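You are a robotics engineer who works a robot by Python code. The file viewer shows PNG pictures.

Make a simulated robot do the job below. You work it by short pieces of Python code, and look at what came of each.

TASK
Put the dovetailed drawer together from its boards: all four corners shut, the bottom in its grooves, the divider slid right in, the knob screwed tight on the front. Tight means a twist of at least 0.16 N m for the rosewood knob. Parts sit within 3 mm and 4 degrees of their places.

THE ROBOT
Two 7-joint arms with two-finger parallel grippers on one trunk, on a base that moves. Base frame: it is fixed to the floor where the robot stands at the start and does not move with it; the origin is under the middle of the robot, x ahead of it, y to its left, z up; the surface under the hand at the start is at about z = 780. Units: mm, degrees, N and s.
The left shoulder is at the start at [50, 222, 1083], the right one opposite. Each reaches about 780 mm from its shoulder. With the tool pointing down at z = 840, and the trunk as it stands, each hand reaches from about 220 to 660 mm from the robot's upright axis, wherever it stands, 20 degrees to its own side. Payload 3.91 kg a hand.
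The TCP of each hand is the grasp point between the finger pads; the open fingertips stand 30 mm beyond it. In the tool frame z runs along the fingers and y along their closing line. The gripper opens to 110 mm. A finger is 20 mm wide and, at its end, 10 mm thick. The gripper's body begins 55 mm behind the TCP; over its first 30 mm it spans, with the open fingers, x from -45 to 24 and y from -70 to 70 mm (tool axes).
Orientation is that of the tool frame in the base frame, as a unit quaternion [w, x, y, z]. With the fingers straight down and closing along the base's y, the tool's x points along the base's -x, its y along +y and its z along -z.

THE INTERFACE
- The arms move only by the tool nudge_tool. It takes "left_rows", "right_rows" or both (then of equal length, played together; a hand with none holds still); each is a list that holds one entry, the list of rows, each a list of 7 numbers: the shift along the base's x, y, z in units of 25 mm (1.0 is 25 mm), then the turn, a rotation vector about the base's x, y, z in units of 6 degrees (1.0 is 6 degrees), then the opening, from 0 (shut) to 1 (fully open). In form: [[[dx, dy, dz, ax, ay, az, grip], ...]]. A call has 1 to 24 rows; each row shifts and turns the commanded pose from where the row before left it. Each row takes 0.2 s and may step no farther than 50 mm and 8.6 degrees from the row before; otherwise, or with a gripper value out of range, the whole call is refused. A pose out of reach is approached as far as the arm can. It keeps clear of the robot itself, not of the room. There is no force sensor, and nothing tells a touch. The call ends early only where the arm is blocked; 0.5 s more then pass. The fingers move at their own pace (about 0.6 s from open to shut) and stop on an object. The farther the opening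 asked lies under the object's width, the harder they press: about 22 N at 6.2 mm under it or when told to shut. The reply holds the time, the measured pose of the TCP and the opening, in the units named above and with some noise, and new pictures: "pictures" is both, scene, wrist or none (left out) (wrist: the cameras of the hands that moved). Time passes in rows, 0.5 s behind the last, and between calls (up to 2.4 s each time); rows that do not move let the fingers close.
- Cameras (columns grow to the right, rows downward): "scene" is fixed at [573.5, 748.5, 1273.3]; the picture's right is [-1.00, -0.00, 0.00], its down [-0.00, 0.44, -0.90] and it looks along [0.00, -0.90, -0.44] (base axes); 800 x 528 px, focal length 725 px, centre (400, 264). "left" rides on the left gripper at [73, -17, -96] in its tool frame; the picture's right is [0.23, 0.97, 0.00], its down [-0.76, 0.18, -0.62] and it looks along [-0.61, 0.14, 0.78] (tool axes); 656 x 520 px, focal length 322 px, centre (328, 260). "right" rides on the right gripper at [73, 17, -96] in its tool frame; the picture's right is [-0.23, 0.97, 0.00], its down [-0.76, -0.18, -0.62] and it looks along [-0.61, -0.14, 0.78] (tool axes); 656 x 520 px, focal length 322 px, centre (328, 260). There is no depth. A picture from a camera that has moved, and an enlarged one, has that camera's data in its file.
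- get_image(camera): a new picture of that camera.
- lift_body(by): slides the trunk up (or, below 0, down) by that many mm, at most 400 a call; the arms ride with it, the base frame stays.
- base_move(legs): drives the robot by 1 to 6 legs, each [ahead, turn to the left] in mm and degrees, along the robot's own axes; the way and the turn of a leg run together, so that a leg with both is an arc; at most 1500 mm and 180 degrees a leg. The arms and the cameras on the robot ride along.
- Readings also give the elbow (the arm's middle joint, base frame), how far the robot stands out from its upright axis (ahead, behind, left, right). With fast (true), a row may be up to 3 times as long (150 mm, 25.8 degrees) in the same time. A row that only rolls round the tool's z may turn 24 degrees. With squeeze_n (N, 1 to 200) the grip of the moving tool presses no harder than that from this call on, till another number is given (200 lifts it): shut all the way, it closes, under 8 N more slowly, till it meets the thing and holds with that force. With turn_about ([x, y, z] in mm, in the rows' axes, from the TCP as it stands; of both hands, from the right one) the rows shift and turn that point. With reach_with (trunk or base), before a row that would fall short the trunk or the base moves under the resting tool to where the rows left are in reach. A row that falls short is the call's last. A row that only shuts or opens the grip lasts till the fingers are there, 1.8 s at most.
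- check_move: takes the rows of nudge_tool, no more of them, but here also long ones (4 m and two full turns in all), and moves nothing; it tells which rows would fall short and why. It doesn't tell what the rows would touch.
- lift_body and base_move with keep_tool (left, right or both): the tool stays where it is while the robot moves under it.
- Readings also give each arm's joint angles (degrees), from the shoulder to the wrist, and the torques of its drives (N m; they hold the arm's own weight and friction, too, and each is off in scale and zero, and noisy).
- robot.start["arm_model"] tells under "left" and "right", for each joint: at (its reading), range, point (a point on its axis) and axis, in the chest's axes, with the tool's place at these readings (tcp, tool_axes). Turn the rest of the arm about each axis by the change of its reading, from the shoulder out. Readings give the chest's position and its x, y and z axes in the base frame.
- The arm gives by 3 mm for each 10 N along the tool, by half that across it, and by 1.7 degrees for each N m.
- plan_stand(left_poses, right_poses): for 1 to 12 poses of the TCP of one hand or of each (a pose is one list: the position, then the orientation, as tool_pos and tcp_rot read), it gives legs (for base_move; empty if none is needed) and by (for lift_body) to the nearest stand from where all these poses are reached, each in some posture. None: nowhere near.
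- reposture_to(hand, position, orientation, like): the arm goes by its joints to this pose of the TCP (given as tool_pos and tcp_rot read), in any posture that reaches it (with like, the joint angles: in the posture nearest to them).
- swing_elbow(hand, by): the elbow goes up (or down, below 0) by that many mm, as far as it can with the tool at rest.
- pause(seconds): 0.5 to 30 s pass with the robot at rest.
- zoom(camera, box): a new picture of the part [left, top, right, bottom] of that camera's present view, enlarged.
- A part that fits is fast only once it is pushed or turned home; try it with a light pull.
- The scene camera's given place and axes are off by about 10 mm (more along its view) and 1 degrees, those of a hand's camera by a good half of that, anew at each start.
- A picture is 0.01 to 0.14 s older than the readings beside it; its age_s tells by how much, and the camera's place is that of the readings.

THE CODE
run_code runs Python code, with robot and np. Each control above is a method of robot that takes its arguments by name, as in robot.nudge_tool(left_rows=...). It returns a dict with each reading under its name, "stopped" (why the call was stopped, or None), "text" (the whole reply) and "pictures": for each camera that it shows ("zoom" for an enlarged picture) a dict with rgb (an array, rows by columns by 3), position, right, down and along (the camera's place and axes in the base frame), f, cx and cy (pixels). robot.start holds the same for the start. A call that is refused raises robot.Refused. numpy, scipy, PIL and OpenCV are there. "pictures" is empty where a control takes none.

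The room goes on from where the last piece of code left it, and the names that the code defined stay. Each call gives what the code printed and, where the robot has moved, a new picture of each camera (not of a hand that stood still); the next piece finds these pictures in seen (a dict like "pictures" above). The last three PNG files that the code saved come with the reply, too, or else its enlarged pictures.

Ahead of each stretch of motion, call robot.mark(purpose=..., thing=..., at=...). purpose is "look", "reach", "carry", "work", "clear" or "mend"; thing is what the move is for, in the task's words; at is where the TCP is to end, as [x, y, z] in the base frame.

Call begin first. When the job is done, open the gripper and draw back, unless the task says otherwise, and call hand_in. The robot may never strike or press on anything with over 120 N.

Request:
begin()

```text
The code runs in /workdir/runs/start0.
t: 0.0
left_tool_pos: [392.7, 190.2, 1124.2]
left_tcp_rot: [-0.001, 0.0, 1.0, 0.001]
left_grip_width: 110.1
left_joint angles: [115.1, 42.8, -77.9, 97.8, 114.4, -115.2, 62.7]
left_joint torques: [10.66, -2.43, 4.11, -2.26, 0.07, -0.16, 0.0]
left_elbow: [255.4, 408.6, 1187.5]
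right_tool_pos: [354.5, -191.8, 1073.3]
right_tcp_rot: [0.0, 0.0, 1.0, -0.001]
right_grip_width: 109.9
right_joint angles: [101.8, 48.0, -67.0, 113.3, -68.5, 115.2, -108.2]
right_joint torques: [9.29, -0.51, 4.91, -1.22, 0.1, -0.05, 0.06]
right_elbow: [256.4, -432.7, 1139.1]
trunk travel left (down, up): [-325.0, 157.0]
robot x, y, heading: [3.9, 2.8, 0.3]
stands out: [438.0, 293.0, 477.0, 499.0]
chest position: [0.7, -0.8, 1083.5]
chest axes: [[1.0, 0.0, 0.0], [0.0, 1.0, 0.0], [0.0, 0.0, 1.0]]
at 0 s; pictures: scene, right, left
```

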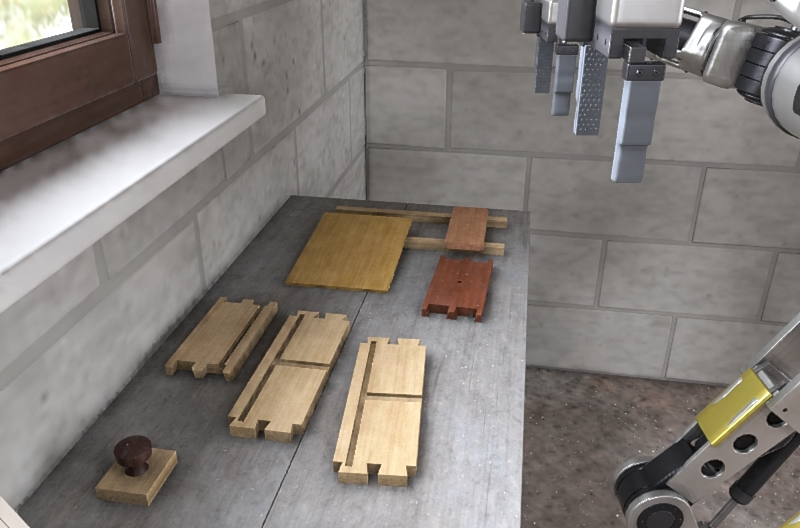

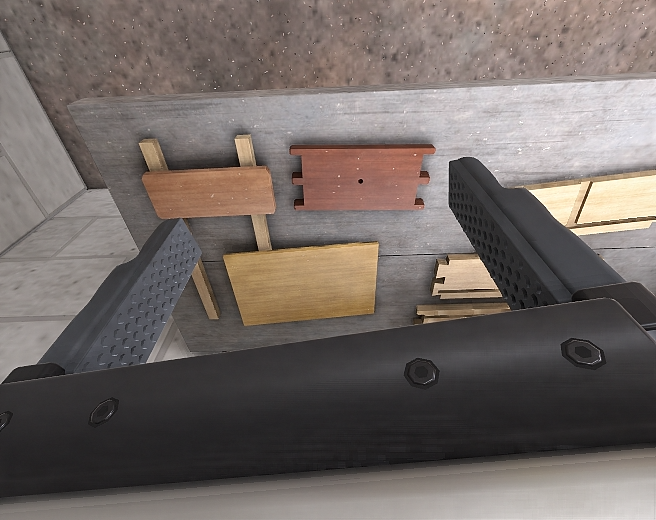

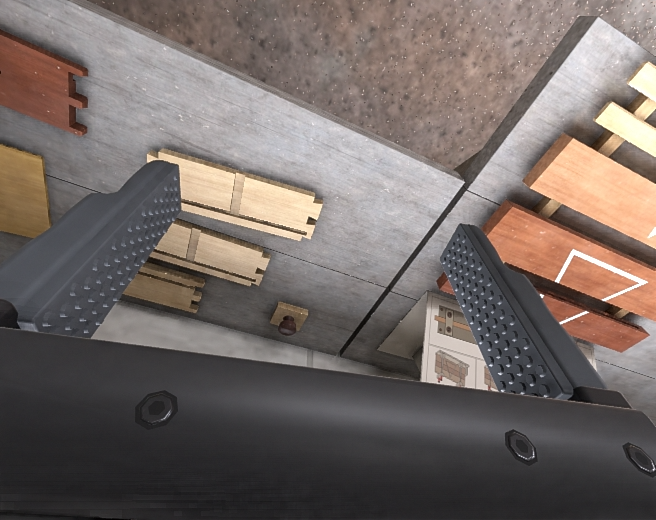

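```python
import numpy as np, json
from PIL import Image
print(robot.start.keys())
print(robot.start["arm_model"])
for k,p in robot.start['pictures'].items():
    print(k,{a:(b if a!='rgb' else b.shape) for a,b in p.items()})
def sv(p,name):
    Image.fromarray(np.asarray(p['rgb']).astype(np.uint8)).save(name)
Z={}
def zm(cam,box,name=None):
    r=robot.zoom(camera=cam,box=box)
    p=r['pictures']['zoom']
    if name: sv(p,name+'.png'); Z[name]=p
    return p
p=zm('scene',[150,280,450,500],'z1')
print({a:(b if a!='rgb' else b.shape) for a,b in p.items()})
p=zm('scene',[270,180,530,340],'z2')
p=zm('scene',[70,410,210,520],'z3')
```

```text
dict_keys(['stopped', 'text', 't', 'left_tool_pos', 'left_tcp_rot', 'left_grip_width', 'left_joint angles', 'left_joint torques', 'left_elbow', 'right_tool_pos', 'right_tcp_rot', 'right_grip_width', 'right_joint angles', 'right_joint torques', 'right_elbow', 'trunk travel left (down, up)', 'robot x, y, heading', 'stands out', 'chest position', 'chest axes', 'pictures', 'arm_model'])
{'left': {'at': [115.13, 42.77, -77.87, 97.84, 114.44, -115.17, 62.65], 'range': [[-66.0, 170.0], [-23.0, 147.0], [-147.0, 147.0], [2.0, 144.0], [-164.0, 164.0], [-115.0, 115.0], [-172.0, 172.0]], 'point': [[50.0, 157.8, 0.0], [50.0, 222.2, 0.0], [109.3, 282.9, 27.8], [258.0, 410.0, 102.2], [311.0, 347.4, 148.9], [392.5, 190.0, 232.1], [392.4, 190.0, 177.1]], 'axis': [[0.0, -1.0, 0.0], [-0.4247, 0.0, 0.9053], [-0.6646, -0.6791, -0.3118], [0.5444, -0.1542, -0.8245], [-0.4164, 0.8036, -0.4252], [-0.8882, -0.4595, 0.0014], [0.0013, 0.0006, 1.0]], 'slides': [False, False, False, False, False, False, False], 'tcp': [392.3, 189.9, 42.1], 'tool_axes': [[-1.0, -0.0001, 0.0013], [-0.0001, 1.0, -0.0006], [-0.0013, -0.0006, -1.0]]}, 'right': {'at': [101.83, 47.97, -67.0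, 113.25, -68.45, 115.16, -108.21], 'range': [[-66.0, 170.0], [-23.0, 147.0], [-147.0, 147.0], [2.0, 144.0], [-164.0, 164.0], [-115.0, 115.0], [-172.0, 172.0]], 'point': [[50.0, -157.8, 0.0], [50.0, -222.2, 0.0], [108.5, -288.6, 12.3], [256.8, -431.0, 51.3], [299.5, -360.5, 97.2], [354.9, -192.2, 180.6], [354.9, -192.2, 125.6]], 'axis': [[0.0, -1.0, 0.0], [0.205, 0.0, -0.9788], [0.6553, -0.7428, 0.1373], [-0.4728, -0.2616, 0.8415], [0.2826, 0.8595, 0.4259], [-0.95, 0.3124, -0.0001], [0.0004, 0.0007, -1.0]], 'slides': [False, False, False, False, False, False, False], 'tcp': [354.9, -192.1, -9.4], 'tool_axes': [[-1.0, -0.0002, -0.0004], [-0.0002, 1.0, 0.0007], [0.0004, 0.0007, -1.0]]}}
scene {'position': array([ 573.5,  748.5, 1273.3]), 'right': array([-1.    , -0.0047,  0.    ]), 'down': array([-0.0021,  0.4404, -0.8978]), 'along': array([ 0.0042, -0.8978, -0.4404]), 'f': 725.3, 'cx': 400.0, 'cy': 264.0, 'age_s': 0.046, 'rgb': (528, 800, 3)}
right {'position': array([ 283.3, -174.1, 1169.9]), 'right': array([0.2281, 0.9736, 0.001 ]), 'down': array([ 0.7615, -0.1791,  0.6229]), 'along': array([ 0.6066, -0.1413, -0.7823]), 'f': 322.4, 'cx': 328.0, 'cy': 260.0, 'age_s': 0.026, 'rgb': (520, 656, 3)}
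left {'position': array([ 320.7,  172.8, 1220.5]), 'right': array([-2.281e-01,  9.736e-01, -6.000e-04]), 'down': array([0.7619, 0.1788, 0.6225]), 'along': array([ 0.6062,  0.1415, -0.7826]), 'f': 322.4, 'cx': 328.0, 'cy': 260.0, 'age_s': 0.026, 'rgb': (520, 656, 3)}
{'position': array([ 573.5,  748.5, 1273.3]), 'right': array([-1.    , -0.0047,  0.    ]), 'down': array([-0.0021,  0.4404, -0.8978]), 'along': array([ 0.0042, -0.8978, -0.4404]), 'f': 1740.8, 'cx': 640.0, 'cy': -38.4, 'age_s': 0.046, 'rgb': (528, 800, 3)}
at 0 s; pictures: z1.png, z2.png, z3.png
```

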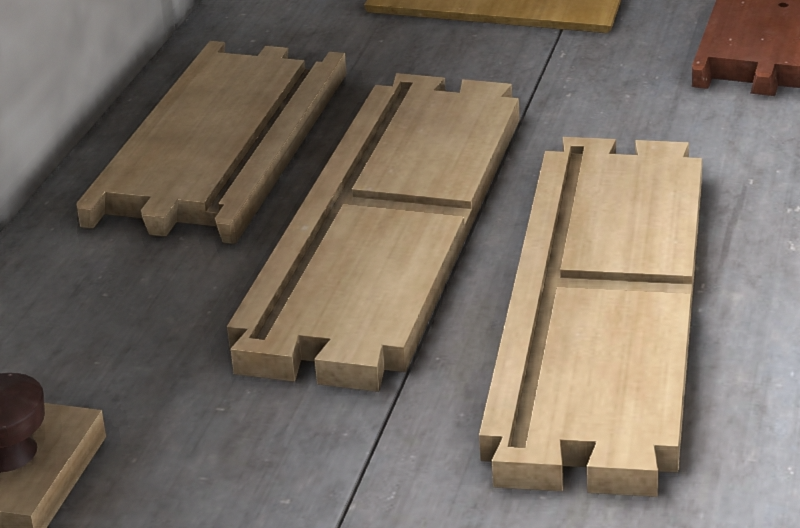

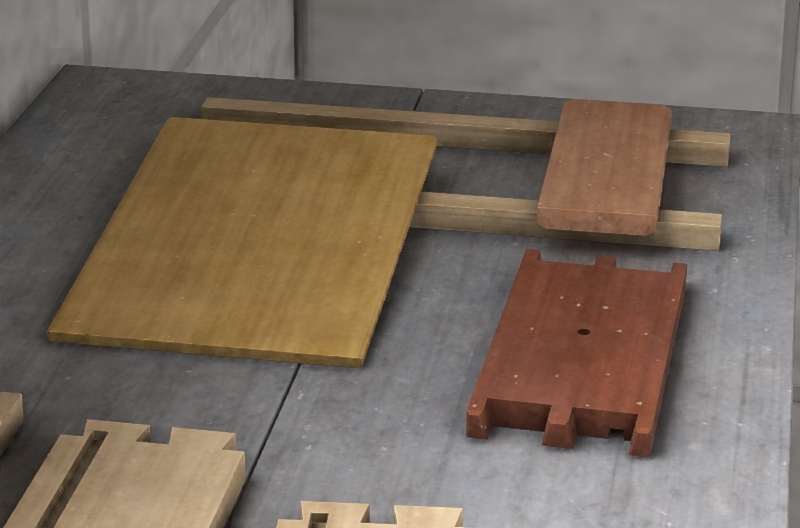

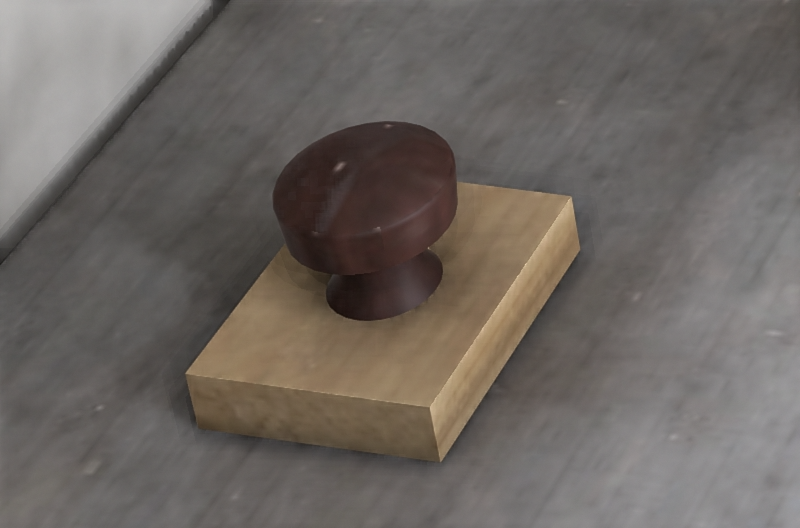

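```python
p=zm('right',[270,120,450,240],'z4')
p=zm('right',[120,110,400,340],'z5')
p=zm('left',[130,130,350,300],'z6')
```

```text
at 0 s; pictures: z4.png, z5.png, z6.png
```

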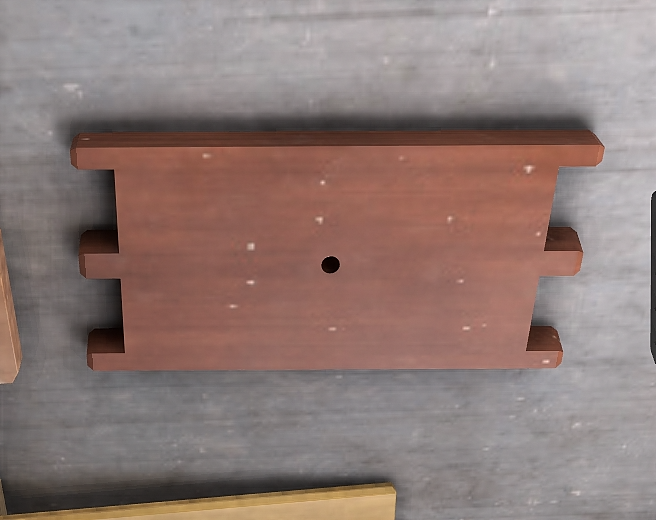

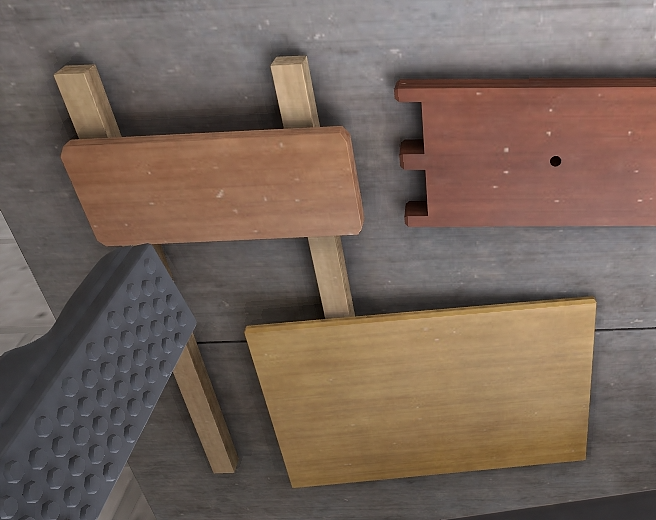

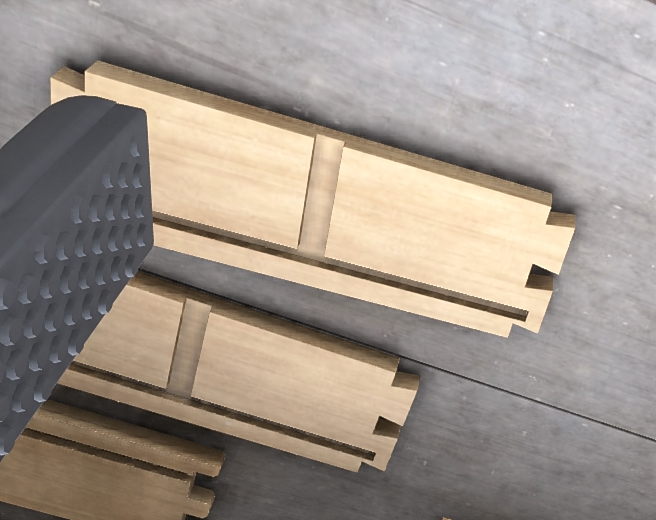

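```python
p=zm('left',[400,220,656,420],'z7')
p=zm('scene',[150,285,290,395],'z8')
p=zm('scene',[400,245,520,335],'z9')
```

```text
at 0 s; pictures: z7.png, z8.png, z9.png
```

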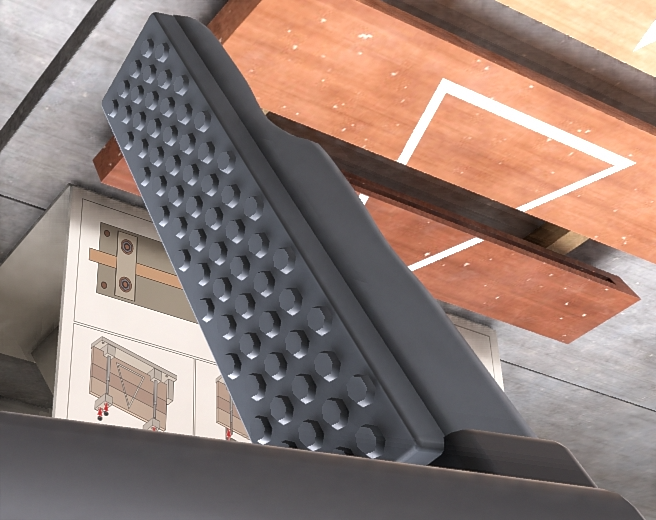

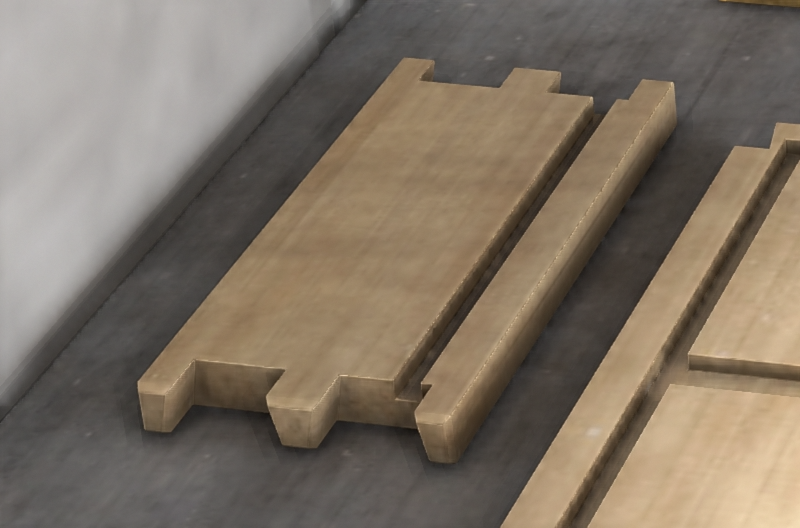

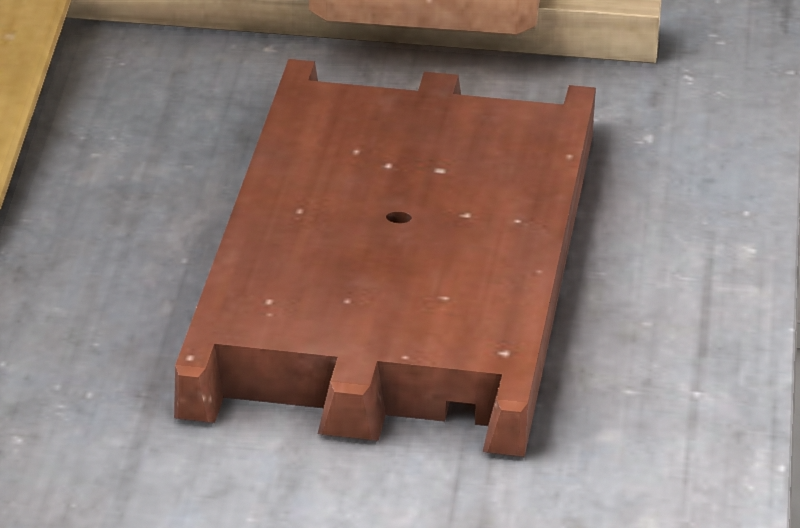

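```python
import cv2
from scipy.spatial.transform import Rotation as Rot
def ray(p,u,v):
    d=np.array(p['right'])*(u-p['cx'])/p['f']+np.array(p['down'])*(v-p['cy'])/p['f']+np.array(p['along'])
    return np.array(p['position'],float),d/np.linalg.norm(d)
def onz(p,u,v,z):
    o,d=ray(p,u,v); return o+d*(z-o[2])/d[2]
def proj(p,X):
    X=np.asarray(X,float)-np.array(p['position'])
    z=X@np.array(p['along'])
    return np.stack([p['cx']+p['f']*(X@np.array(p['right']))/z,p['cy']+p['f']*(X@np.array(p['down']))/z],-1)
def tri(obs):
    A=np.zeros((3,3));b=np.zeros(3)
    for p,u,v in obs:
        o,d=ray(p,u,v);M=np.eye(3)-np.outer(d,d);A+=M;b+=M@o
    X=np.linalg.solve(A,b)
    return X,[round(float(np.linalg.norm(np.cross(X-ray(p,u,v)[0],ray(p,u,v)[1]))),2) for p,u,v in obs]
np.set_printoptions(precision=1,suppress=True,linewidth=160)
S0=robot.start['pictures']
# triangulate a few
print('hole',tri([(Z['z9'],398,217),(Z['z4'],330,264)]))
print('bottom c1',tri([(Z['z2'],363,359),(Z['z5'],596,299)]))
print('bottom c2',tri([(Z['z2'],47,333),(Z['z5'],585,460)]))
print('bottom c3',tri([(Z['z2'],168,118),(Z['z5'],293,487)]))
print('bottom c4',tri([(Z['z2'],437,136),(Z['z5'],247,332)]))
print('sideA dado',tri([(Z['z1'],692,284),(Z['z6'],344,147)]))
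print('sideA tail',tri([(Z['z1'],657,472),(Z['z6'],576,228)]))
print('sideA tail',tri([(Z['z1'],492,461),(Z['z6'],538,333)]))
print('sideB tail',tri([(Z['z1'],231,348),(Z['z6'],385,471)]))
for n,(u,v) in dict(tab1=(291,195),tab2=(529,212),tab3=(521,527),wall=(20,505),knob=(135,470)).items():
    print(n,onz(S0['scene'],u,v,780))
def top(p,z,x0,x1,y0,y1,s=1.5):
    ys=np.arange(y1,y0,-1/s);xs=np.arange(x1,x0,-1/s)
    Y,X=np.meshgrid(ys,xs)
    uv=proj(p,np.stack([X,Y,np.full_like(X,z)],-1)).astype(np.float32)
    im=cv2.remap(np.asarray(p['rgb']).astype(np.uint8),uv[...,0],uv[...,1],cv2.INTER_CUBIC)
    return im
im=top(S0['scene'],795,350,950,-560,400,1.2)
for x in range(400,950,100):
    r=int((950-x)*1.2);cv2.line(im,(0,r),(im.shape[1],r),(0,255,0),1);cv2.putText(im,str(x),(2,r-2),0,0.5,(255,255,0))
for y in range(-500,400,100):
    c=int((400-y)*1.2);cv2.line(im,(c,0),(c,im.shape[0]),(0,255,0),1);cv2.putText(im,str(y),(c+2,12),0,0.5,(255,255,0))
Image.fromarray(im).save('top.png')
```

```text
hole (array([ 480.4, -177.5,  783.2]), [12.97, 12.97])
bottom c1 (array([ 586.9, -166.6,  774. ]), [10.47, 10.47])
bottom c2 (array([ 742. , -195.7,  772.9]), [7.71, 7.71])
bottom c3 (array([ 706.3, -432. ,  786.4]), [9.01, 9.01])
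bottom c4 (array([ 550.3, -400.3,  788.4]), [11.07, 11.07])
sideA dado (array([546.2,  97.9, 783.9]), [8.03, 8.03])
sideA tail (array([563.4, 217.7, 782.2]), [7.02, 7.02])
sideA tail (array([630.9, 212. , 782.7]), [5.83, 5.83])
sideB tail (array([753.2, 140.2, 782.8]), [3.69, 3.69])
tab1 [ 788.4 -556.3  780. ]
tab2 [ 345.9 -471.8  780. ]
tab3 [468.3 272.6 780. ]
wall [925.7 248.3 780. ]
knob [835.2 201.6 780. ]
at 0 s; pictures: top.png
```

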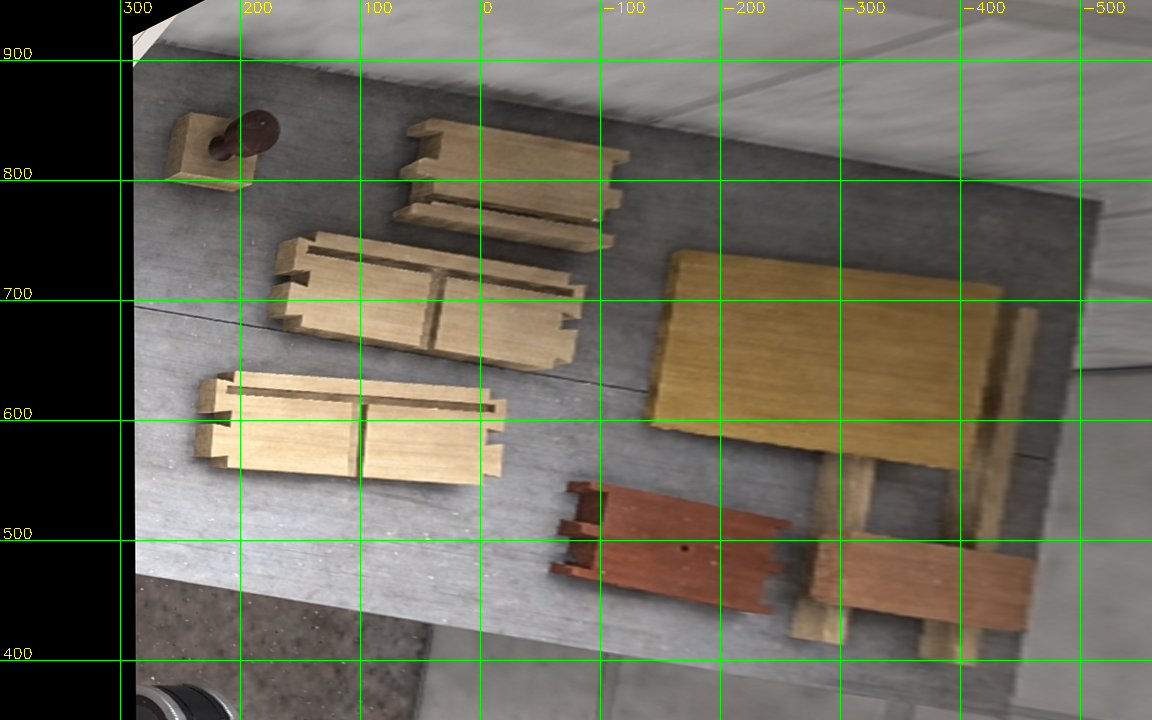

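```python
import time
np.set_printoptions(precision=4)
for i in range(4):
    r=robot.get_image(camera='right');p=r['pictures']['right']
    print(p['position'],p['right'],p['along'])
print(r.keys()); print(r['text'])
np.set_printoptions(precision=1)
p=zm('scene',[275,195,435,300],'a1')
p=zm('scene',[385,190,520,280],'a2')
p=zm('right',[190,220,400,350],'a3')
```

```text
[ 283.3 -174.1 1169.9] [0.2281 0.9736 0.001 ] [ 0.6066 -0.1413 -0.7823]
[ 283.3 -174.1 1169.9] [0.2281 0.9736 0.001 ] [ 0.6066 -0.1413 -0.7823]
[ 283.3 -174.1 1169.9] [0.2281 0.9736 0.001 ] [ 0.6066 -0.1413 -0.7823]
[ 283.3 -174.1 1169.9] [0.2281 0.9736 0.001 ] [ 0.6066 -0.1413 -0.7823]
dict_keys(['stopped', 'text', 'taken', 'pictures'])
taken
at 0 s; pictures: a1.png, a2.png, a3.png
```

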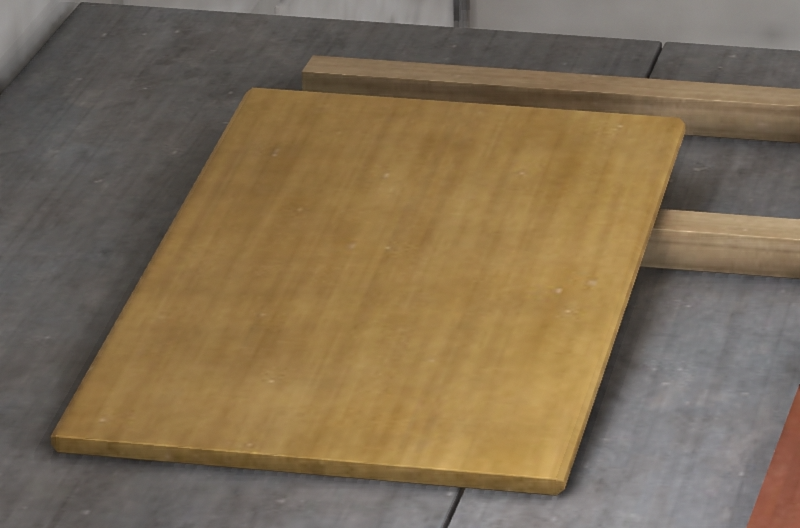

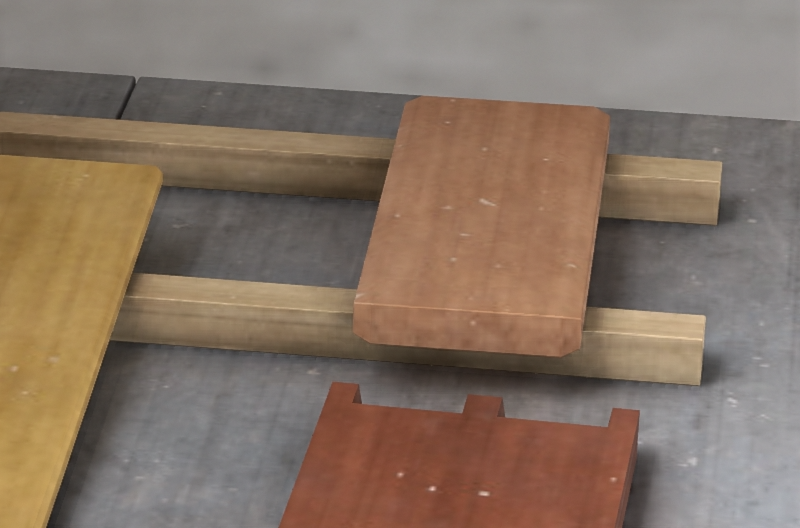

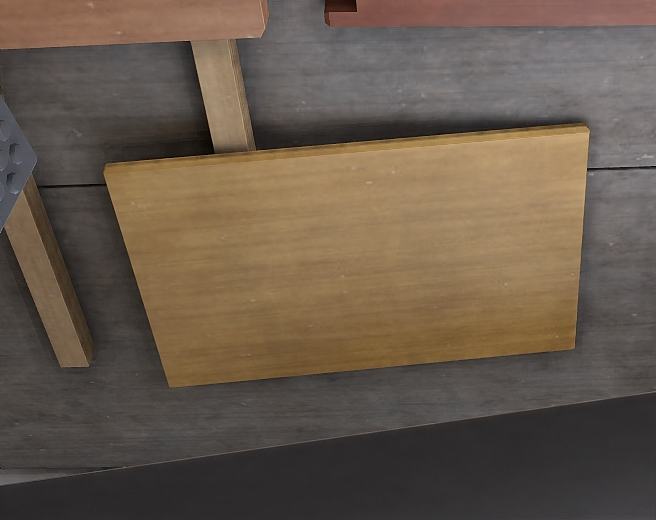

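```python
p=zm('scene',[315,405,448,493],'sA1')
p=zm('scene',[315,325,448,413],'sA2')
p=zm('scene',[215,358,348,446],'sB1')
```

```text
at 0 s; pictures: sA1.png, sA2.png, sB1.png
```

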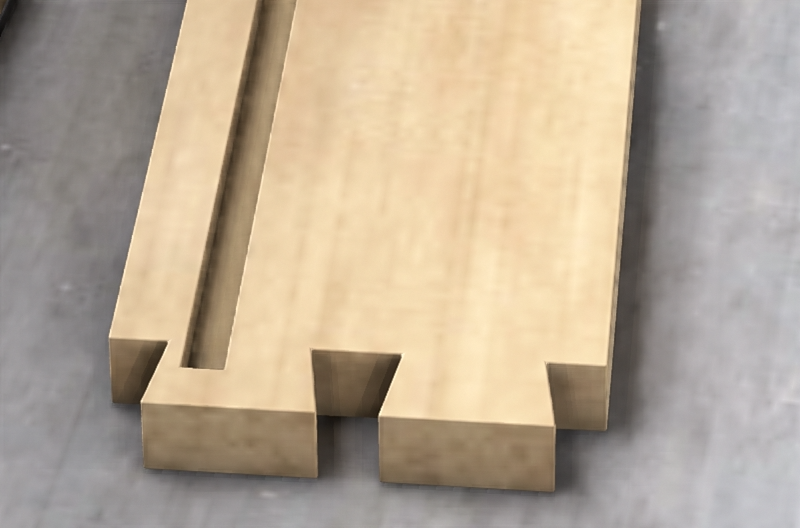

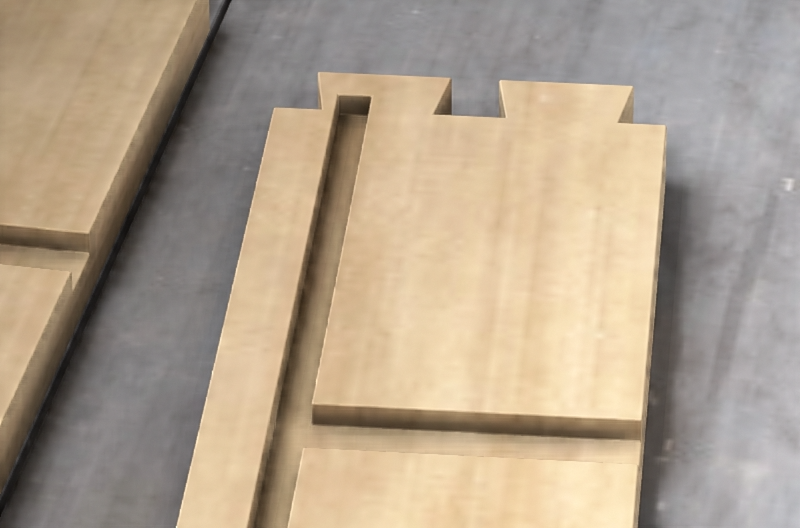

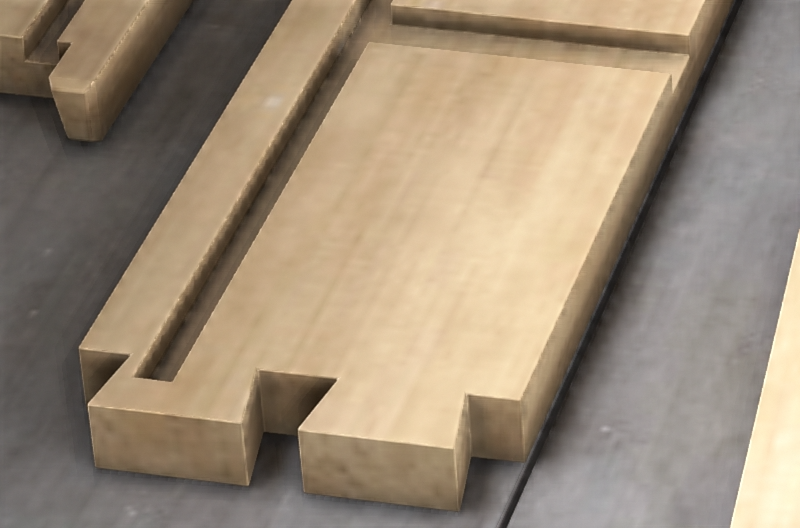

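```python
p=zm('scene',[240,295,373,383],'sB2')
p=zm('left',[225,165,335,252],'lA1')
p=zm('left',[170,215,290,320],'lB1')
```

```text
at 0 s; pictures: sB2.png, lA1.png, lB1.png
```

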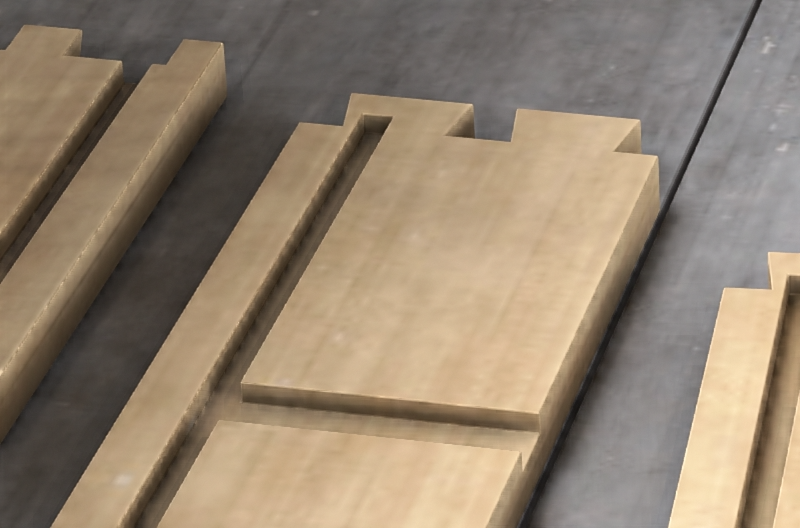

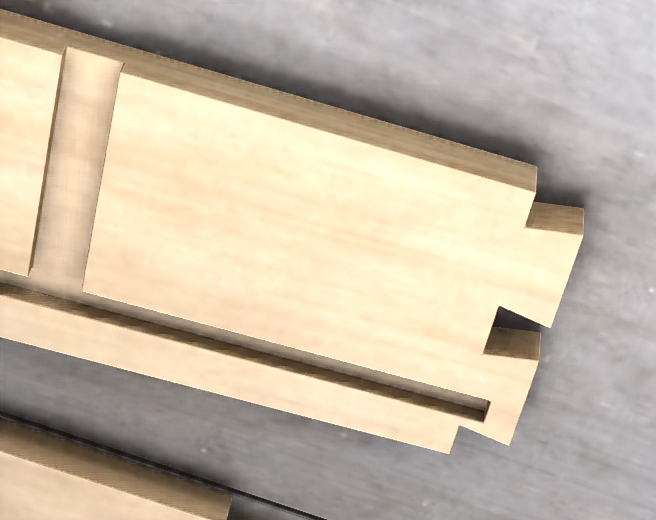

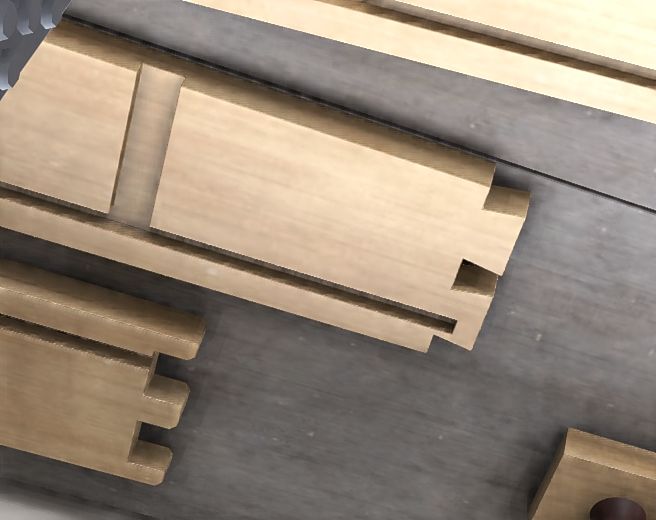

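```python
p=zm('left',[0,25,150,165],'lF')
p=zm('right',[405,240,515,327],'rB')
p=zm('right',[516,150,656,250],'rA')
```

```text
at 0 s; pictures: lF.png, rB.png, rA.png
```

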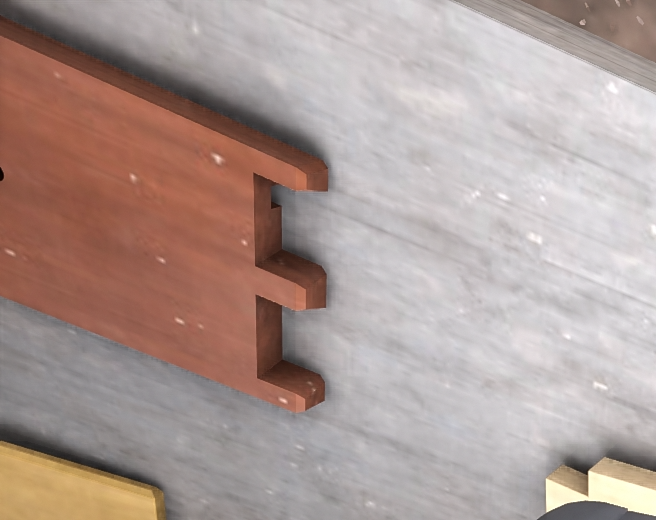

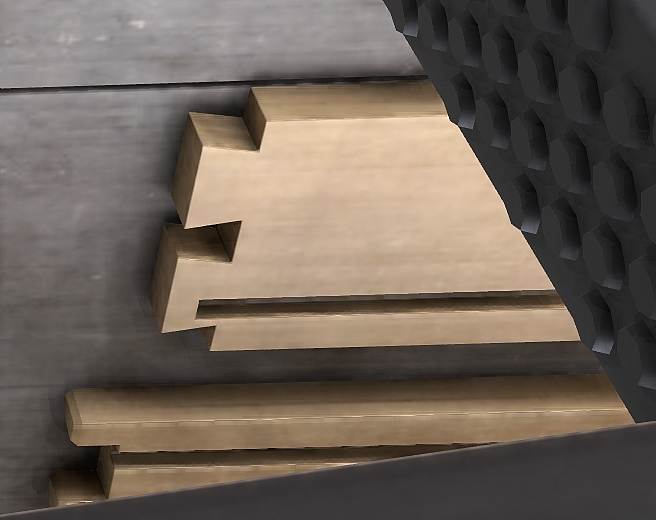

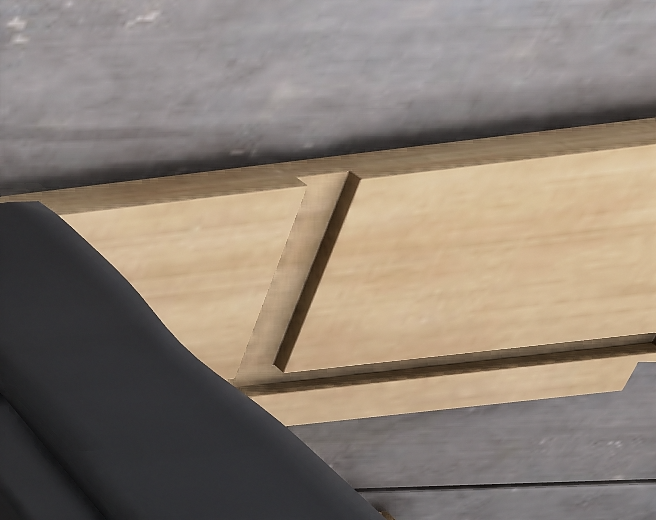

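```python
from scipy.optimize import least_squares
import copy
# ---- observation list: (picture name, object, point name, u, v)
OBS=[]
def add(pic,obj,d):
    for k,(u,v) in d.items(): OBS.append((pic,obj,k,u,v))
add('sA1','A',{'+w0':(109,337),'+w0_':(113,403),'+b1':(167,341),'+a1':(141,403),'+a1_':(145,468),'+a2':(316,412),'+a2_':(317,477),'+b2':(310,349),'+b3':(402,354),'+a3':(379,416),'+a3_':(381,481),'+a4':(555,426),'+a4_':(554,491),'+b4':(546,362),'+wH':(607,365),'+wH_':(606,430),'+g1':(181,367),'+g2':(226,370)})
add('sA2','A',{'-w0':(273,107),'-b1':(322,109),'-a1':(318,72),'-a2':(451,78),'-b2':(433,114),'-b3':(505,118),'-a3':(500,80),'-a4':(633,86),'-b4':(617,123),'-wH':(666,125),'-g1':(338,95),'-g2':(371,97),'-dg':(312,404),'-dH':(641,420),'-dg_':(312,424),'-dH_':(640,440),'+dg':(301,448),'+dH':(638,464)})
add('sB1','B',{'+w0':(79,348),'+b1':(130,354),'+a1':(88,404),'+a1_':(95,467),'+a2':(245,422),'+a2_':(249,486),'+b2':(258,369),'+b3':(337,378),'+a3':(298,430),'+a3_':(303,492),'+a4':(456,448),'+a4_':(459,511),'+b4':(468,394),'+wH':(522,400),'+wH_':(525,462),'+g1':(133,377),'+g2':(173,381),'+dg':(369,42),'+dH':(671,73)})
add('sB2','B',{'-w0':(299,123),'-b1':(342,125),'-a1':(351,94),'-a2':(473,103),'-b2':(444,135),'-b3':(510,141),'-a3':(517,109),'-a4':(640,120),'-b4':(613,152),'-wH':(657,156),'-g1':(361,114),'-g2':(392,117),'-dg':(241,383),'-dH':(539,414),'+dg':(218,421),'+dH':(521,452)})
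add('lA1','A',{'+wH':(535,193),'+wH_':(537,167),'+b4':(525,227),'+a4':(583,236),'+a4_':(584,209),'+a3':(550,327),'+b3':(498,305),'+b2':(483,353),'+a2':(539,360),'+a1':(509,445),'+b1':(459,425),'+w0':(449,454),'+g2':(491,401),'+g1':(484,422),'+dH':(121,71),'+dg':(83,291),'-dH':(62,54),'-dg':(28,274)})
add('lB1','B',{'+wH':(490,186),'+b4':(482,209),'+a4':(526,217),'+a3':(502,276),'+b3':(463,258),'+b2':(451,288),'+a2':(495,295),'+a1':(471,350),'+b1':(434,335),'+w0':(427,352),'+g2':(458,319),'+g1':(452,334),'+dH':(180,87),'+dg':(151,227),'-dH':(136,74),'-dg':(108,213)})
add('rB','B',{'-wH':(266,121),'-wH_':(251,87),'-b4':(259,150),'-a4':(202,146),'-a4_':(189,112),'-a3':(185,229),'-b3':(242,220),'-b2':(233,262),'-a2':(177,258),'-a1':(162,333),'-b1':(216,325),'-w0':(211,351),'-g2':(199,300),'-g1':(195,319)})
add('rA','A',{'-dH':(305,184),'+dH':(361,178),'+dg':(284,373),'-dg':(234,379),'+w0':(622,390),'+b1':(638,363)})
add('lF','A',{'-wH':(588,470),'-a4':(546,479)})
add('z9','F',{'+o4':(214,344),'+o3':(336,356),'+o2':(377,361),'+o1':(501,374),'-o4':(309,81),'-o3':(418,90),'-o2':(456,94),'-o1':(563,103),'hole':(398,217)})
add('z4','F',{'-o1':(114,170),'-o2':(118,253),'-o3':(121,278),'-o4':(125,353),'+o1':(557,167),'+o2':(545,251),'+o3':(538,276),'+o4':(526,351),'hole':(330.5,264.5)})
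add('lF','F',{'+o1':(253,174),'+o2':(255,266),'+o3':(256,295),'+o4':(257,377)})
add('z8','K',{'+i4':(196,360),'+i3':(286,369),'+i2':(341,375),'-i4':(419,81),'-i3':(499,87),'-i2':(546,92),'+g2':(393,380),'-g2':(593,97)})
add('lB1','K',{'+i2':(143,395),'+i3':(138,421),'+i4':(128,460)})
CAMOF=lambda n:{'s':'scene','l':'left','r':'right'}.get(n[0]) or {'z1':'scene','z2':'scene','z3':'scene','z4':'right','z5':'right','z6':'left','z7':'left','z8':'scene','z9':'scene','a1':'scene','a2':'scene','a3':'right'}[n]
P0=dict(zt=780,H=82,T=14,Lp=120,Lm=120,Sp=105,Sm=105,a1=7,a2=36,a3=46,a4=75,b1=10,b2=33,b3=49,b4=72,g1=12,g2=19,gep=111,gem=111,dp=6,dm=6,dd=5,
 Ax=595,Ay=105,Aa=-3,Bx=700,By=40,Ba=-9,Fx=490,Fy=-170,Fa=170,Kx=800,Ky=-20,Ka=170,TF=18,TK=14,QF=70,QK=70,o1=7,o2=36,o3=46,o4=75,hw=41)
for c in ('scene','left','right'):
    for i in range(6):P0[f'{c}{i}']=0.
def pt(P,obj,k):
    if obj in 'AB':
        s=1 if k[0]=='+' else -1;e='p' if s>0 else 'm';n=k[1:].rstrip('_');low=k.endswith('_');h=0 if low else P['T']
        if n[0]=='a':u,w=s*P['L'+e],P[n]
        elif n[0]=='b':u,w=s*P['S'+e],P[n]
        elif n[0]=='w':u,w=s*P['S'+e],(0 if n=='w0' else P['H'])
        elif n[0]=='g':u,w=s*P['ge'+e],P[n]
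        elif n[0]=='d':u,w=s*P['d'+e],(P['g2'] if n=='dg' else P['H']);h=P['T']-P['dd']*low
        a=np.radians(P[obj+'a']);U=np.array([-np.sin(a),np.cos(a),0]);W=np.array([-np.cos(a),-np.sin(a),0])
    else:
        h=P['T'+obj]
        if k=='hole':u,w=0,P['hw']
        else:
            s=1 if k[0]=='+' else -1;n=k[1:];u=s*P['Q'+obj];w=P[n.replace('i','b')]
        a=np.radians(P[obj+'a']-180);U=np.array([-np.sin(a),np.cos(a),0]);W=np.array([np.cos(a),np.sin(a),0])
    return np.array([P[obj+'x'],P[obj+'y'],P['zt']+h])+u*U+(w-P['H']/2)*W
def corr(p,c):
    # c: 3 shifts (cam axes) + 3 rotations (deg, cam axes)
    R=np.stack([p['right'],p['down'],p['along']],1);R=Rot.from_matrix(R).as_matrix()
    q=dict(p);q['position']=np.array(p['position'])+R@np.array(c[:3]);R2=R@Rot.from_rotvec(np.radians(c[3:6])).as_matrix()
    q['right'],q['down'],q['along']=R2.T;return q
def camc(P,c):return [P[f'{c}{i}'] for i in range(6)]
keys=list(P0)
def res(x):
    P=dict(zip(keys,x));r=[];C={n:corr(Z[n],camc(P,CAMOF(n))) for n in set(o[0] for o in OBS)}
    for pic,obj,k,u,v in OBS: r+=list((proj(C[pic],pt(P,obj,k))-[u,v])/1.0)
    for c,sp,sr in (('scene',8,0.7),('left',4,0.4),('right',4,0.4)):
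        cc=camc(P,c);r+=[cc[0]/sp,cc[1]/sp,cc[2]/sp/1.5]+[a/sr for a in cc[3:]]
    r+=[(P['zt']-780)/5,(P['dp']-P['dm'])*10,(P['o1']+P['o4']-P['H'])*10]
    return np.array(r)
sol=least_squares(res,[P0[k] for k in keys],loss='soft_l1',f_scale=2)
P=dict(zip(keys,sol.x));cov=np.linalg.pinv(sol.jac.T@sol.jac)
print({k:(round(v,2),round(float(np.sqrt(cov[i,i])),2)) for i,(k,v) in enumerate(P.items())})
r=res(sol.x)[:2*len(OBS)].reshape(-1,2);print('rms',np.sqrt((r**2).mean()))
for o,e in zip(OBS,r):
    if np.abs(e).max()>2.5:print(o,e)
```

```text
{'zt': (np.float64(779.94), 3.79), 'H': (np.float64(80.85), 0.74), 'T': (np.float64(13.62), 0.15), 'Lp': (np.float64(121.6), 1.09), 'Lm': (np.float64(121.78), 1.09), 'Sp': (np.float64(107.15), 0.96), 'Sm': (np.float64(107.35), 0.96), 'a1': (np.float64(7.47), 0.13), 'a2': (np.float64(35.47), 0.34), 'a3': (np.float64(45.52), 0.43), 'a4': (np.float64(73.41), 0.68), 'b1': (np.float64(9.61), 0.15), 'b2': (np.float64(33.02), 0.32), 'b3': (np.float64(47.69), 0.45), 'b4': (np.float64(71.06), 0.66), 'g1': (np.float64(12.49), 0.17), 'g2': (np.float64(19.67), 0.21), 'gep': (np.float64(113.11), 1.02), 'gem': (np.float64(113.37), 1.02), 'dp': (np.float64(6.83), 0.1), 'dm': (np.float64(6.83), 0.1), 'dd': (np.float64(4.63), 0.19), 'Ax': (np.float64(568.41), 3.87), 'Ay': (np.float64(96.16), 3.12), 'Aa': (np.float64(-5.09), 0.27), 'Bx': (np.float64(674.87), 4.44), 'By': (np.float64(30.64), 3.29), 'Ba': (np.float64(-10.52), 0.27), 'Fx': (np.float64(462.08), 3.7), 'Fy': (np.float64(-176.16), 3.53), 'Fa': (np.float64(167.36), 0.27), 'Kx': (np.float64(771.83), 5.09), 'Ky': (np.float64(-42.72), 3.62), 'Ka': (np.float64(169.5), 0.28), 'TF': (np.float64(13.79), 0.25), 'TK': (np.float64(13.86), 0.3), 'QF': (np.float64(72.13), 0.65), 'QK': (np.float64(71.93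), 0.67), 'o1': (np.float64(7.12), 0.14), 'o2': (np.float64(35.55), 0.37), 'o3': (np.float64(45.07), 0.45), 'o4': (np.float64(73.73), 0.68), 'hw': (np.float64(40.46), 0.44), 'scene0': (np.float64(11.06), 4.93), 'scene1': (np.float64(-3.61), 3.31), 'scene2': (np.float64(-2.26), 7.32), 'scene3': (np.float64(-0.05), 0.07), 'scene4': (np.float64(1.03), 0.24), 'scene5': (np.float64(0.2), 0.12), 'left0': (np.float64(2.09), 3.18), 'left1': (np.float64(-0.67), 2.91), 'left2': (np.float64(5.48), 3.7), 'left3': (np.float64(0.36), 0.11), 'left4': (np.float64(-0.01), 0.19), 'left5': (np.float64(0.38), 0.21), 'right0': (np.float64(-1.53), 3.55), 'right1': (np.float64(2.76), 2.97), 'right2': (np.float64(0.96), 3.72), 'right3': (np.float64(0.3), 0.12), 'right4': (np.float64(-0.03), 0.18), 'right5': (np.float64(-0.3), 0.21)}
rms 0.6715626294569669
('lA1', 'A', '-dg', 28, 274) [-0.6  2.7]
('lB1', 'B', '-dH', 136, 74) [ 1.1 -2.5]
at 0 s; pictures: none, as the robot has not moved
```

```python
PP=dict(P)
CC={c:camc(P,c) for c in ('scene','left','right')}
def cz(n):return corr(Z[n],CC[CAMOF(n)])
SC=corr(S0['scene'],CC['scene']);LC=corr(S0['left'],CC['left']);RC=corr(S0['right'],CC['right'])
print('bottom')
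print(tri([(cz('a1'),563,484),(cz('a3'),589,131),(cz('lF'),156,496)]))
print(tri([(cz('a1'),53,437),(cz('a3'),575,349)]))
print(tri([(cz('a1'),252,88),(cz('a3'),170,387)]))
print(tri([(cz('a1'),683,121),(cz('a3'),106,175)]))
print('battens')
print(tri([(cz('a2'),706,316),(cz('z5'),308,64)]),tri([(cz('a2'),701,385),(cz('z5'),307,56)]),tri([(cz('a2'),722,162),(cz('z5'),56,74)]),tri([(cz('a2'),721,182),(cz('z5'),93,71)]),tri([(cz('a1'),303,71),(cz('a3'),89,366)]),tri([(cz('a1'),313,56),(cz('a3'),61,367)]))
print('divider')
print(tri([(cz('a2'),356,302),(cz('z5'),360,228)]),tri([(cz('a2'),582,318),(cz('z5'),347,136)]),tri([(cz('a2'),417,97),(cz('z5'),106,246)]),tri([(cz('a2'),598,107),(cz('z5'),68,147)]))
print('table')
for (u,v) in [(291,195),(529,212),(521,527),(525,370),(20,505),(150,358)]: print(onz(SC,u,v,780))
for (u,v) in [(75,105),(400,87),(650,78)]: print('r',onz(RC,u,v,780))
for (u,v) in [(110,5),(465,180),(345,355),(600,20),(130,300)]: print('l',onz(LC,u,v,780))
p=zm('left',[245,275,335,346],'lK')
p=zm('right',[125,125,290,240],'rD')
p=zm('scene',[0,60,330,290],'sSill')
```

```text
bottom
(array([ 567.2, -166. ,  784.8]), [1.41, 1.28, 0.29])
(array([ 715.3, -193.5,  785.2]), [0.19, 0.19])
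(array([ 673.8, -414.2,  805.4]), [0.16, 0.16])
(array([ 526.9, -385.5,  805.9]), [1.37, 1.37])
battens
(array([ 380.8, -287.8,  802.4]), [1.16, 1.16]) (array([ 381.2, -293. ,  780.1]), [0.23, 0.23]) (array([ 357.9, -418. ,  793.6]), [0.11, 0.11]) (array([ 360.8, -397.8,  795.4]), [0.57, 0.57]) (array([ 659.7, -459.1,  793.7]), [0.14, 0.14]) (array([ 657.2, -475. ,  793.3]), [0.27, 0.27])
divider
(array([ 474.4, -292.5,  804. ]), [1.61, 1.61]) (array([ 417.1, -279.5,  806.6]), [0.77, 0.77]) (array([ 448.4, -436.9,  807.5]), [0.97, 0.97]) (array([ 392.8, -426.7,  806.5]), [2.07, 2.07])
table
[ 752.8 -564.7  780. ]
[ 308.8 -477.5  780. ]
[445.4 271.2 780. ]
[400.6  25.7 780. ]
[904.9 240.9 780. ]
[857.1  -2.7 780. ]
r [ 306.6 -473.3  780. ]
r [ 370.1 -116.6  780. ]
r [421.2 143.7 780. ]
l [372.7 -48.4 780. ]
l [470. 413. 780.]
l [911.3 350.5 780. ]
l [267.8 467.7 780. ]
l [833.3 -92.  780. ]
at 0 s; pictures: lK.png, rD.png, sSill.png
```

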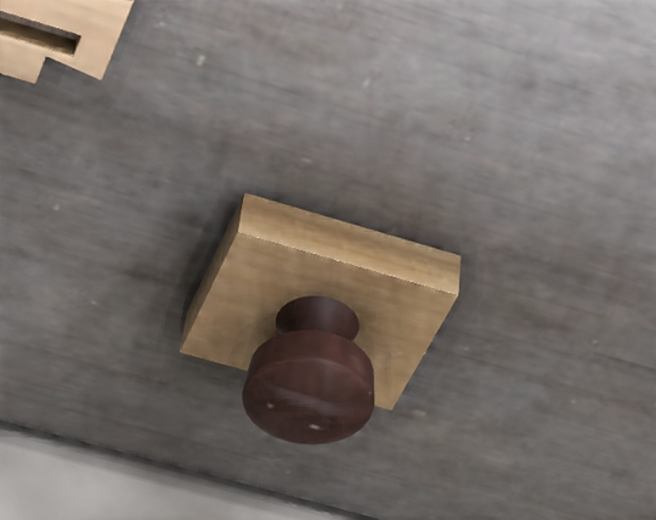

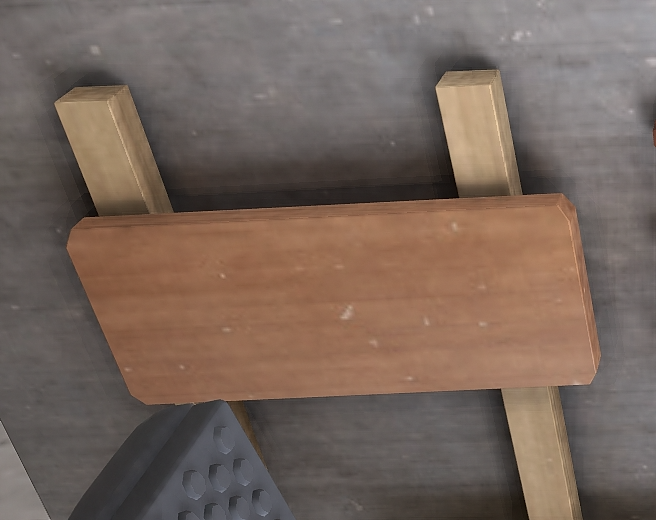

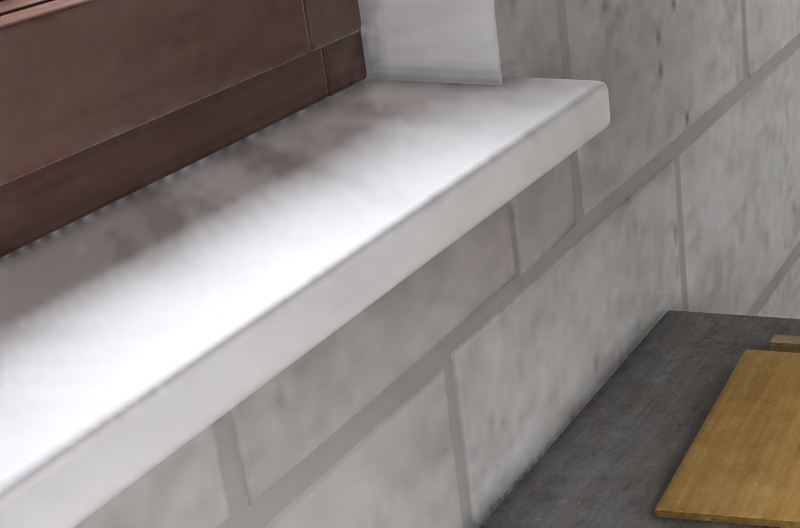

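```python
TA=np.radians(-10.3);E1=np.array([np.cos(TA),np.sin(TA),0]);E2=np.array([-np.sin(TA),np.cos(TA),0]);EZ=np.array([0,0,1.])
def tb(X):X=np.asarray(X,float);return np.array([X@E1,X@E2,X[2]])
def bt(a,b,z):return a*E1+b*E2+z*EZ
print('edges',tb([308.8,-477.5,780]),tb([470,413,780]),tb([752.8,-564.7,780]),tb([904.9,240.9,780]))
def onpl(p,u,v,n,d):
    o,r=ray(p,u,v);return o+r*(d-o@n)/(r@n)
for wd in (845,855):
    X=onpl(cz('sSill'),500,85,E1,wd);print(tb(X),tb(onz(cz('sSill'),603,82,X[2])),tb(onz(cz('sSill'),0,497,X[2])),tb(onz(cz('sSill'),367,79,X[2])))
print('block')
for a,b in [((431,406),(459,293)),((186,375),(393,409)),((572,197),(238,233)),((441,462),(461,255)),((580,249),(244,193))]:
    X,e=tri([(cz('z3'),*a),(cz('lK'),*b)]);print(X,e,tb(X))
X,e=tri([(cz('z3'),340,167),(cz('lK'),315,427)]);print('spot',X,e)
X,e=tri([(cz('z3'),388,125),(cz('lK'),270,406)]);print('spot',X,e)
for n in 'ABFK':print(n,tb([P[n+'x'],P[n+'y'],780]),P[n+'a']+10.3)
for X in [(567.2,-166,785),(715.3,-193.5,785),(673.8,-414.2,805),(526.9,-385.5,806),(381.2,-293,780),(360.8,-397.8,795),(659.7,-459.1,794),(474.4,-292.5,804),(417.1,-279.5,806),(448.4,-436.9,807),(392.8,-426.7,806)]:print(tb(X))
def circ(c,r,n=60):
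    t=np.linspace(0,2*np.pi,n);return np.array(c)+r*np.stack([np.cos(t),np.sin(t),0*t],1)
def draw(p,polys,col=(0,255,0),im=None):
    if im is None: im=np.ascontiguousarray(np.asarray(p['rgb']).astype(np.uint8)).copy()
    for q in polys:
        uv=proj(p,np.array(q));cv2.polylines(im,[np.round(uv*16).astype(np.int32)],False,col,1,cv2.LINE_AA,4)
    return im
# knob circles fit
pts={'z3':{'top':[(274,196),(290,222),(330,237),(380,234),(430,210),(455,175),(440,135)],'low':[(290,250),(310,268),(350,275),(400,264),(440,238),(457,205)],'base':[(327,297),(340,314),(370,320),(410,312),(435,293),(443,268)]},
     'lK':{'top':[(244,392),(265,365),(305,356),(345,365),(372,390),(360,428),(310,444),(262,428)],'low':[(260,346),(290,333),(320,331),(355,345)],'base':[(276,322),(290,302),(320,296),(348,305),(359,328)]}}
def rk(x):
    r=[]
    for n,d in pts.items():
        for k,(z,rad) in dict(top=(x[2],x[3]),low=(x[4],x[3]),base=(x[5],x[6])).items():
            for u,v in d[k]: r.append(np.linalg.norm(onz(cz(n),u,v,z)[:2]-x[:2])-rad)
    return r
s=least_squares(rk,[810,205,820,16,810,794,10]);print(s.x,np.std(s.fun))
```

```text
edges [ 389.2 -414.6  780. ] [388.6 490.4 780. ] [ 841.6 -421.   780. ] [847.2 398.8 780. ]
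[ 845.  -136.  1034.3] [ 785.2 -155.4 1034.3] [ 784.6  421.  1034.3] [ 932.7 -135.6 1034.3]
[ 855.  -158.8 1028.6] [ 793.8 -178.8 1028.6] [ 793.1  411.2 1028.6] [ 944.8 -158.5 1028.6]
block
[785.6 243.1 793.8] [0.21, 0.21] [729.5 379.7 793.8]
[835.5 234.1 793.7] [0.06, 0.06] [780.2 379.8 793.7]
[774.8 183.5 794. ] [0.33, 0.33] [729.5 319.1 794. ]
[785.9 243.1 779.7] [0.03, 0.03] [729.7 379.7 779.7]
[775.  183.3 779.8] [0.13, 0.13] [729.7 319.  779.8]
spot [808.3 211.4 825.4] [0.16, 0.16]
spot [802.8 199.  825.3] [0.07, 0.07]
A [542.1 196.2 780. ] 5.212451651314695
B [658.5 150.8 780. ] -0.22110776547146926
F [486.1 -90.7 780. ] 177.66310435814614
K [767.  96. 780.] 179.8016814375357
[587.7 -61.9 785. ]
[738.4 -62.5 785. ]
[ 737. -287.  805.]
[ 587.3 -285.1  806. ]
[ 427.4 -220.1  780. ]
[ 426.1 -326.9  795. ]
[ 731.2 -333.7  794. ]
[ 519.1 -203.   804. ]
[ 460.4 -200.4  806. ]
[ 519.3 -349.7  807. ]
[ 462.8 -349.6  806. ]
[804.9 208.9 820.   17.  811.4 794.1  11. ] 0.3842126392415671
at 0 s; pictures: none, as the robot has not moved
```

```python
p=zm('left',[380,0,656,220],'t1')
p=zm('scene',[500,0,800,198],'t2')
p=zm('scene',[500,300,800,528],'t3')
```

```text
at 0 s; pictures: t1.png, t2.png, t3.png
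```

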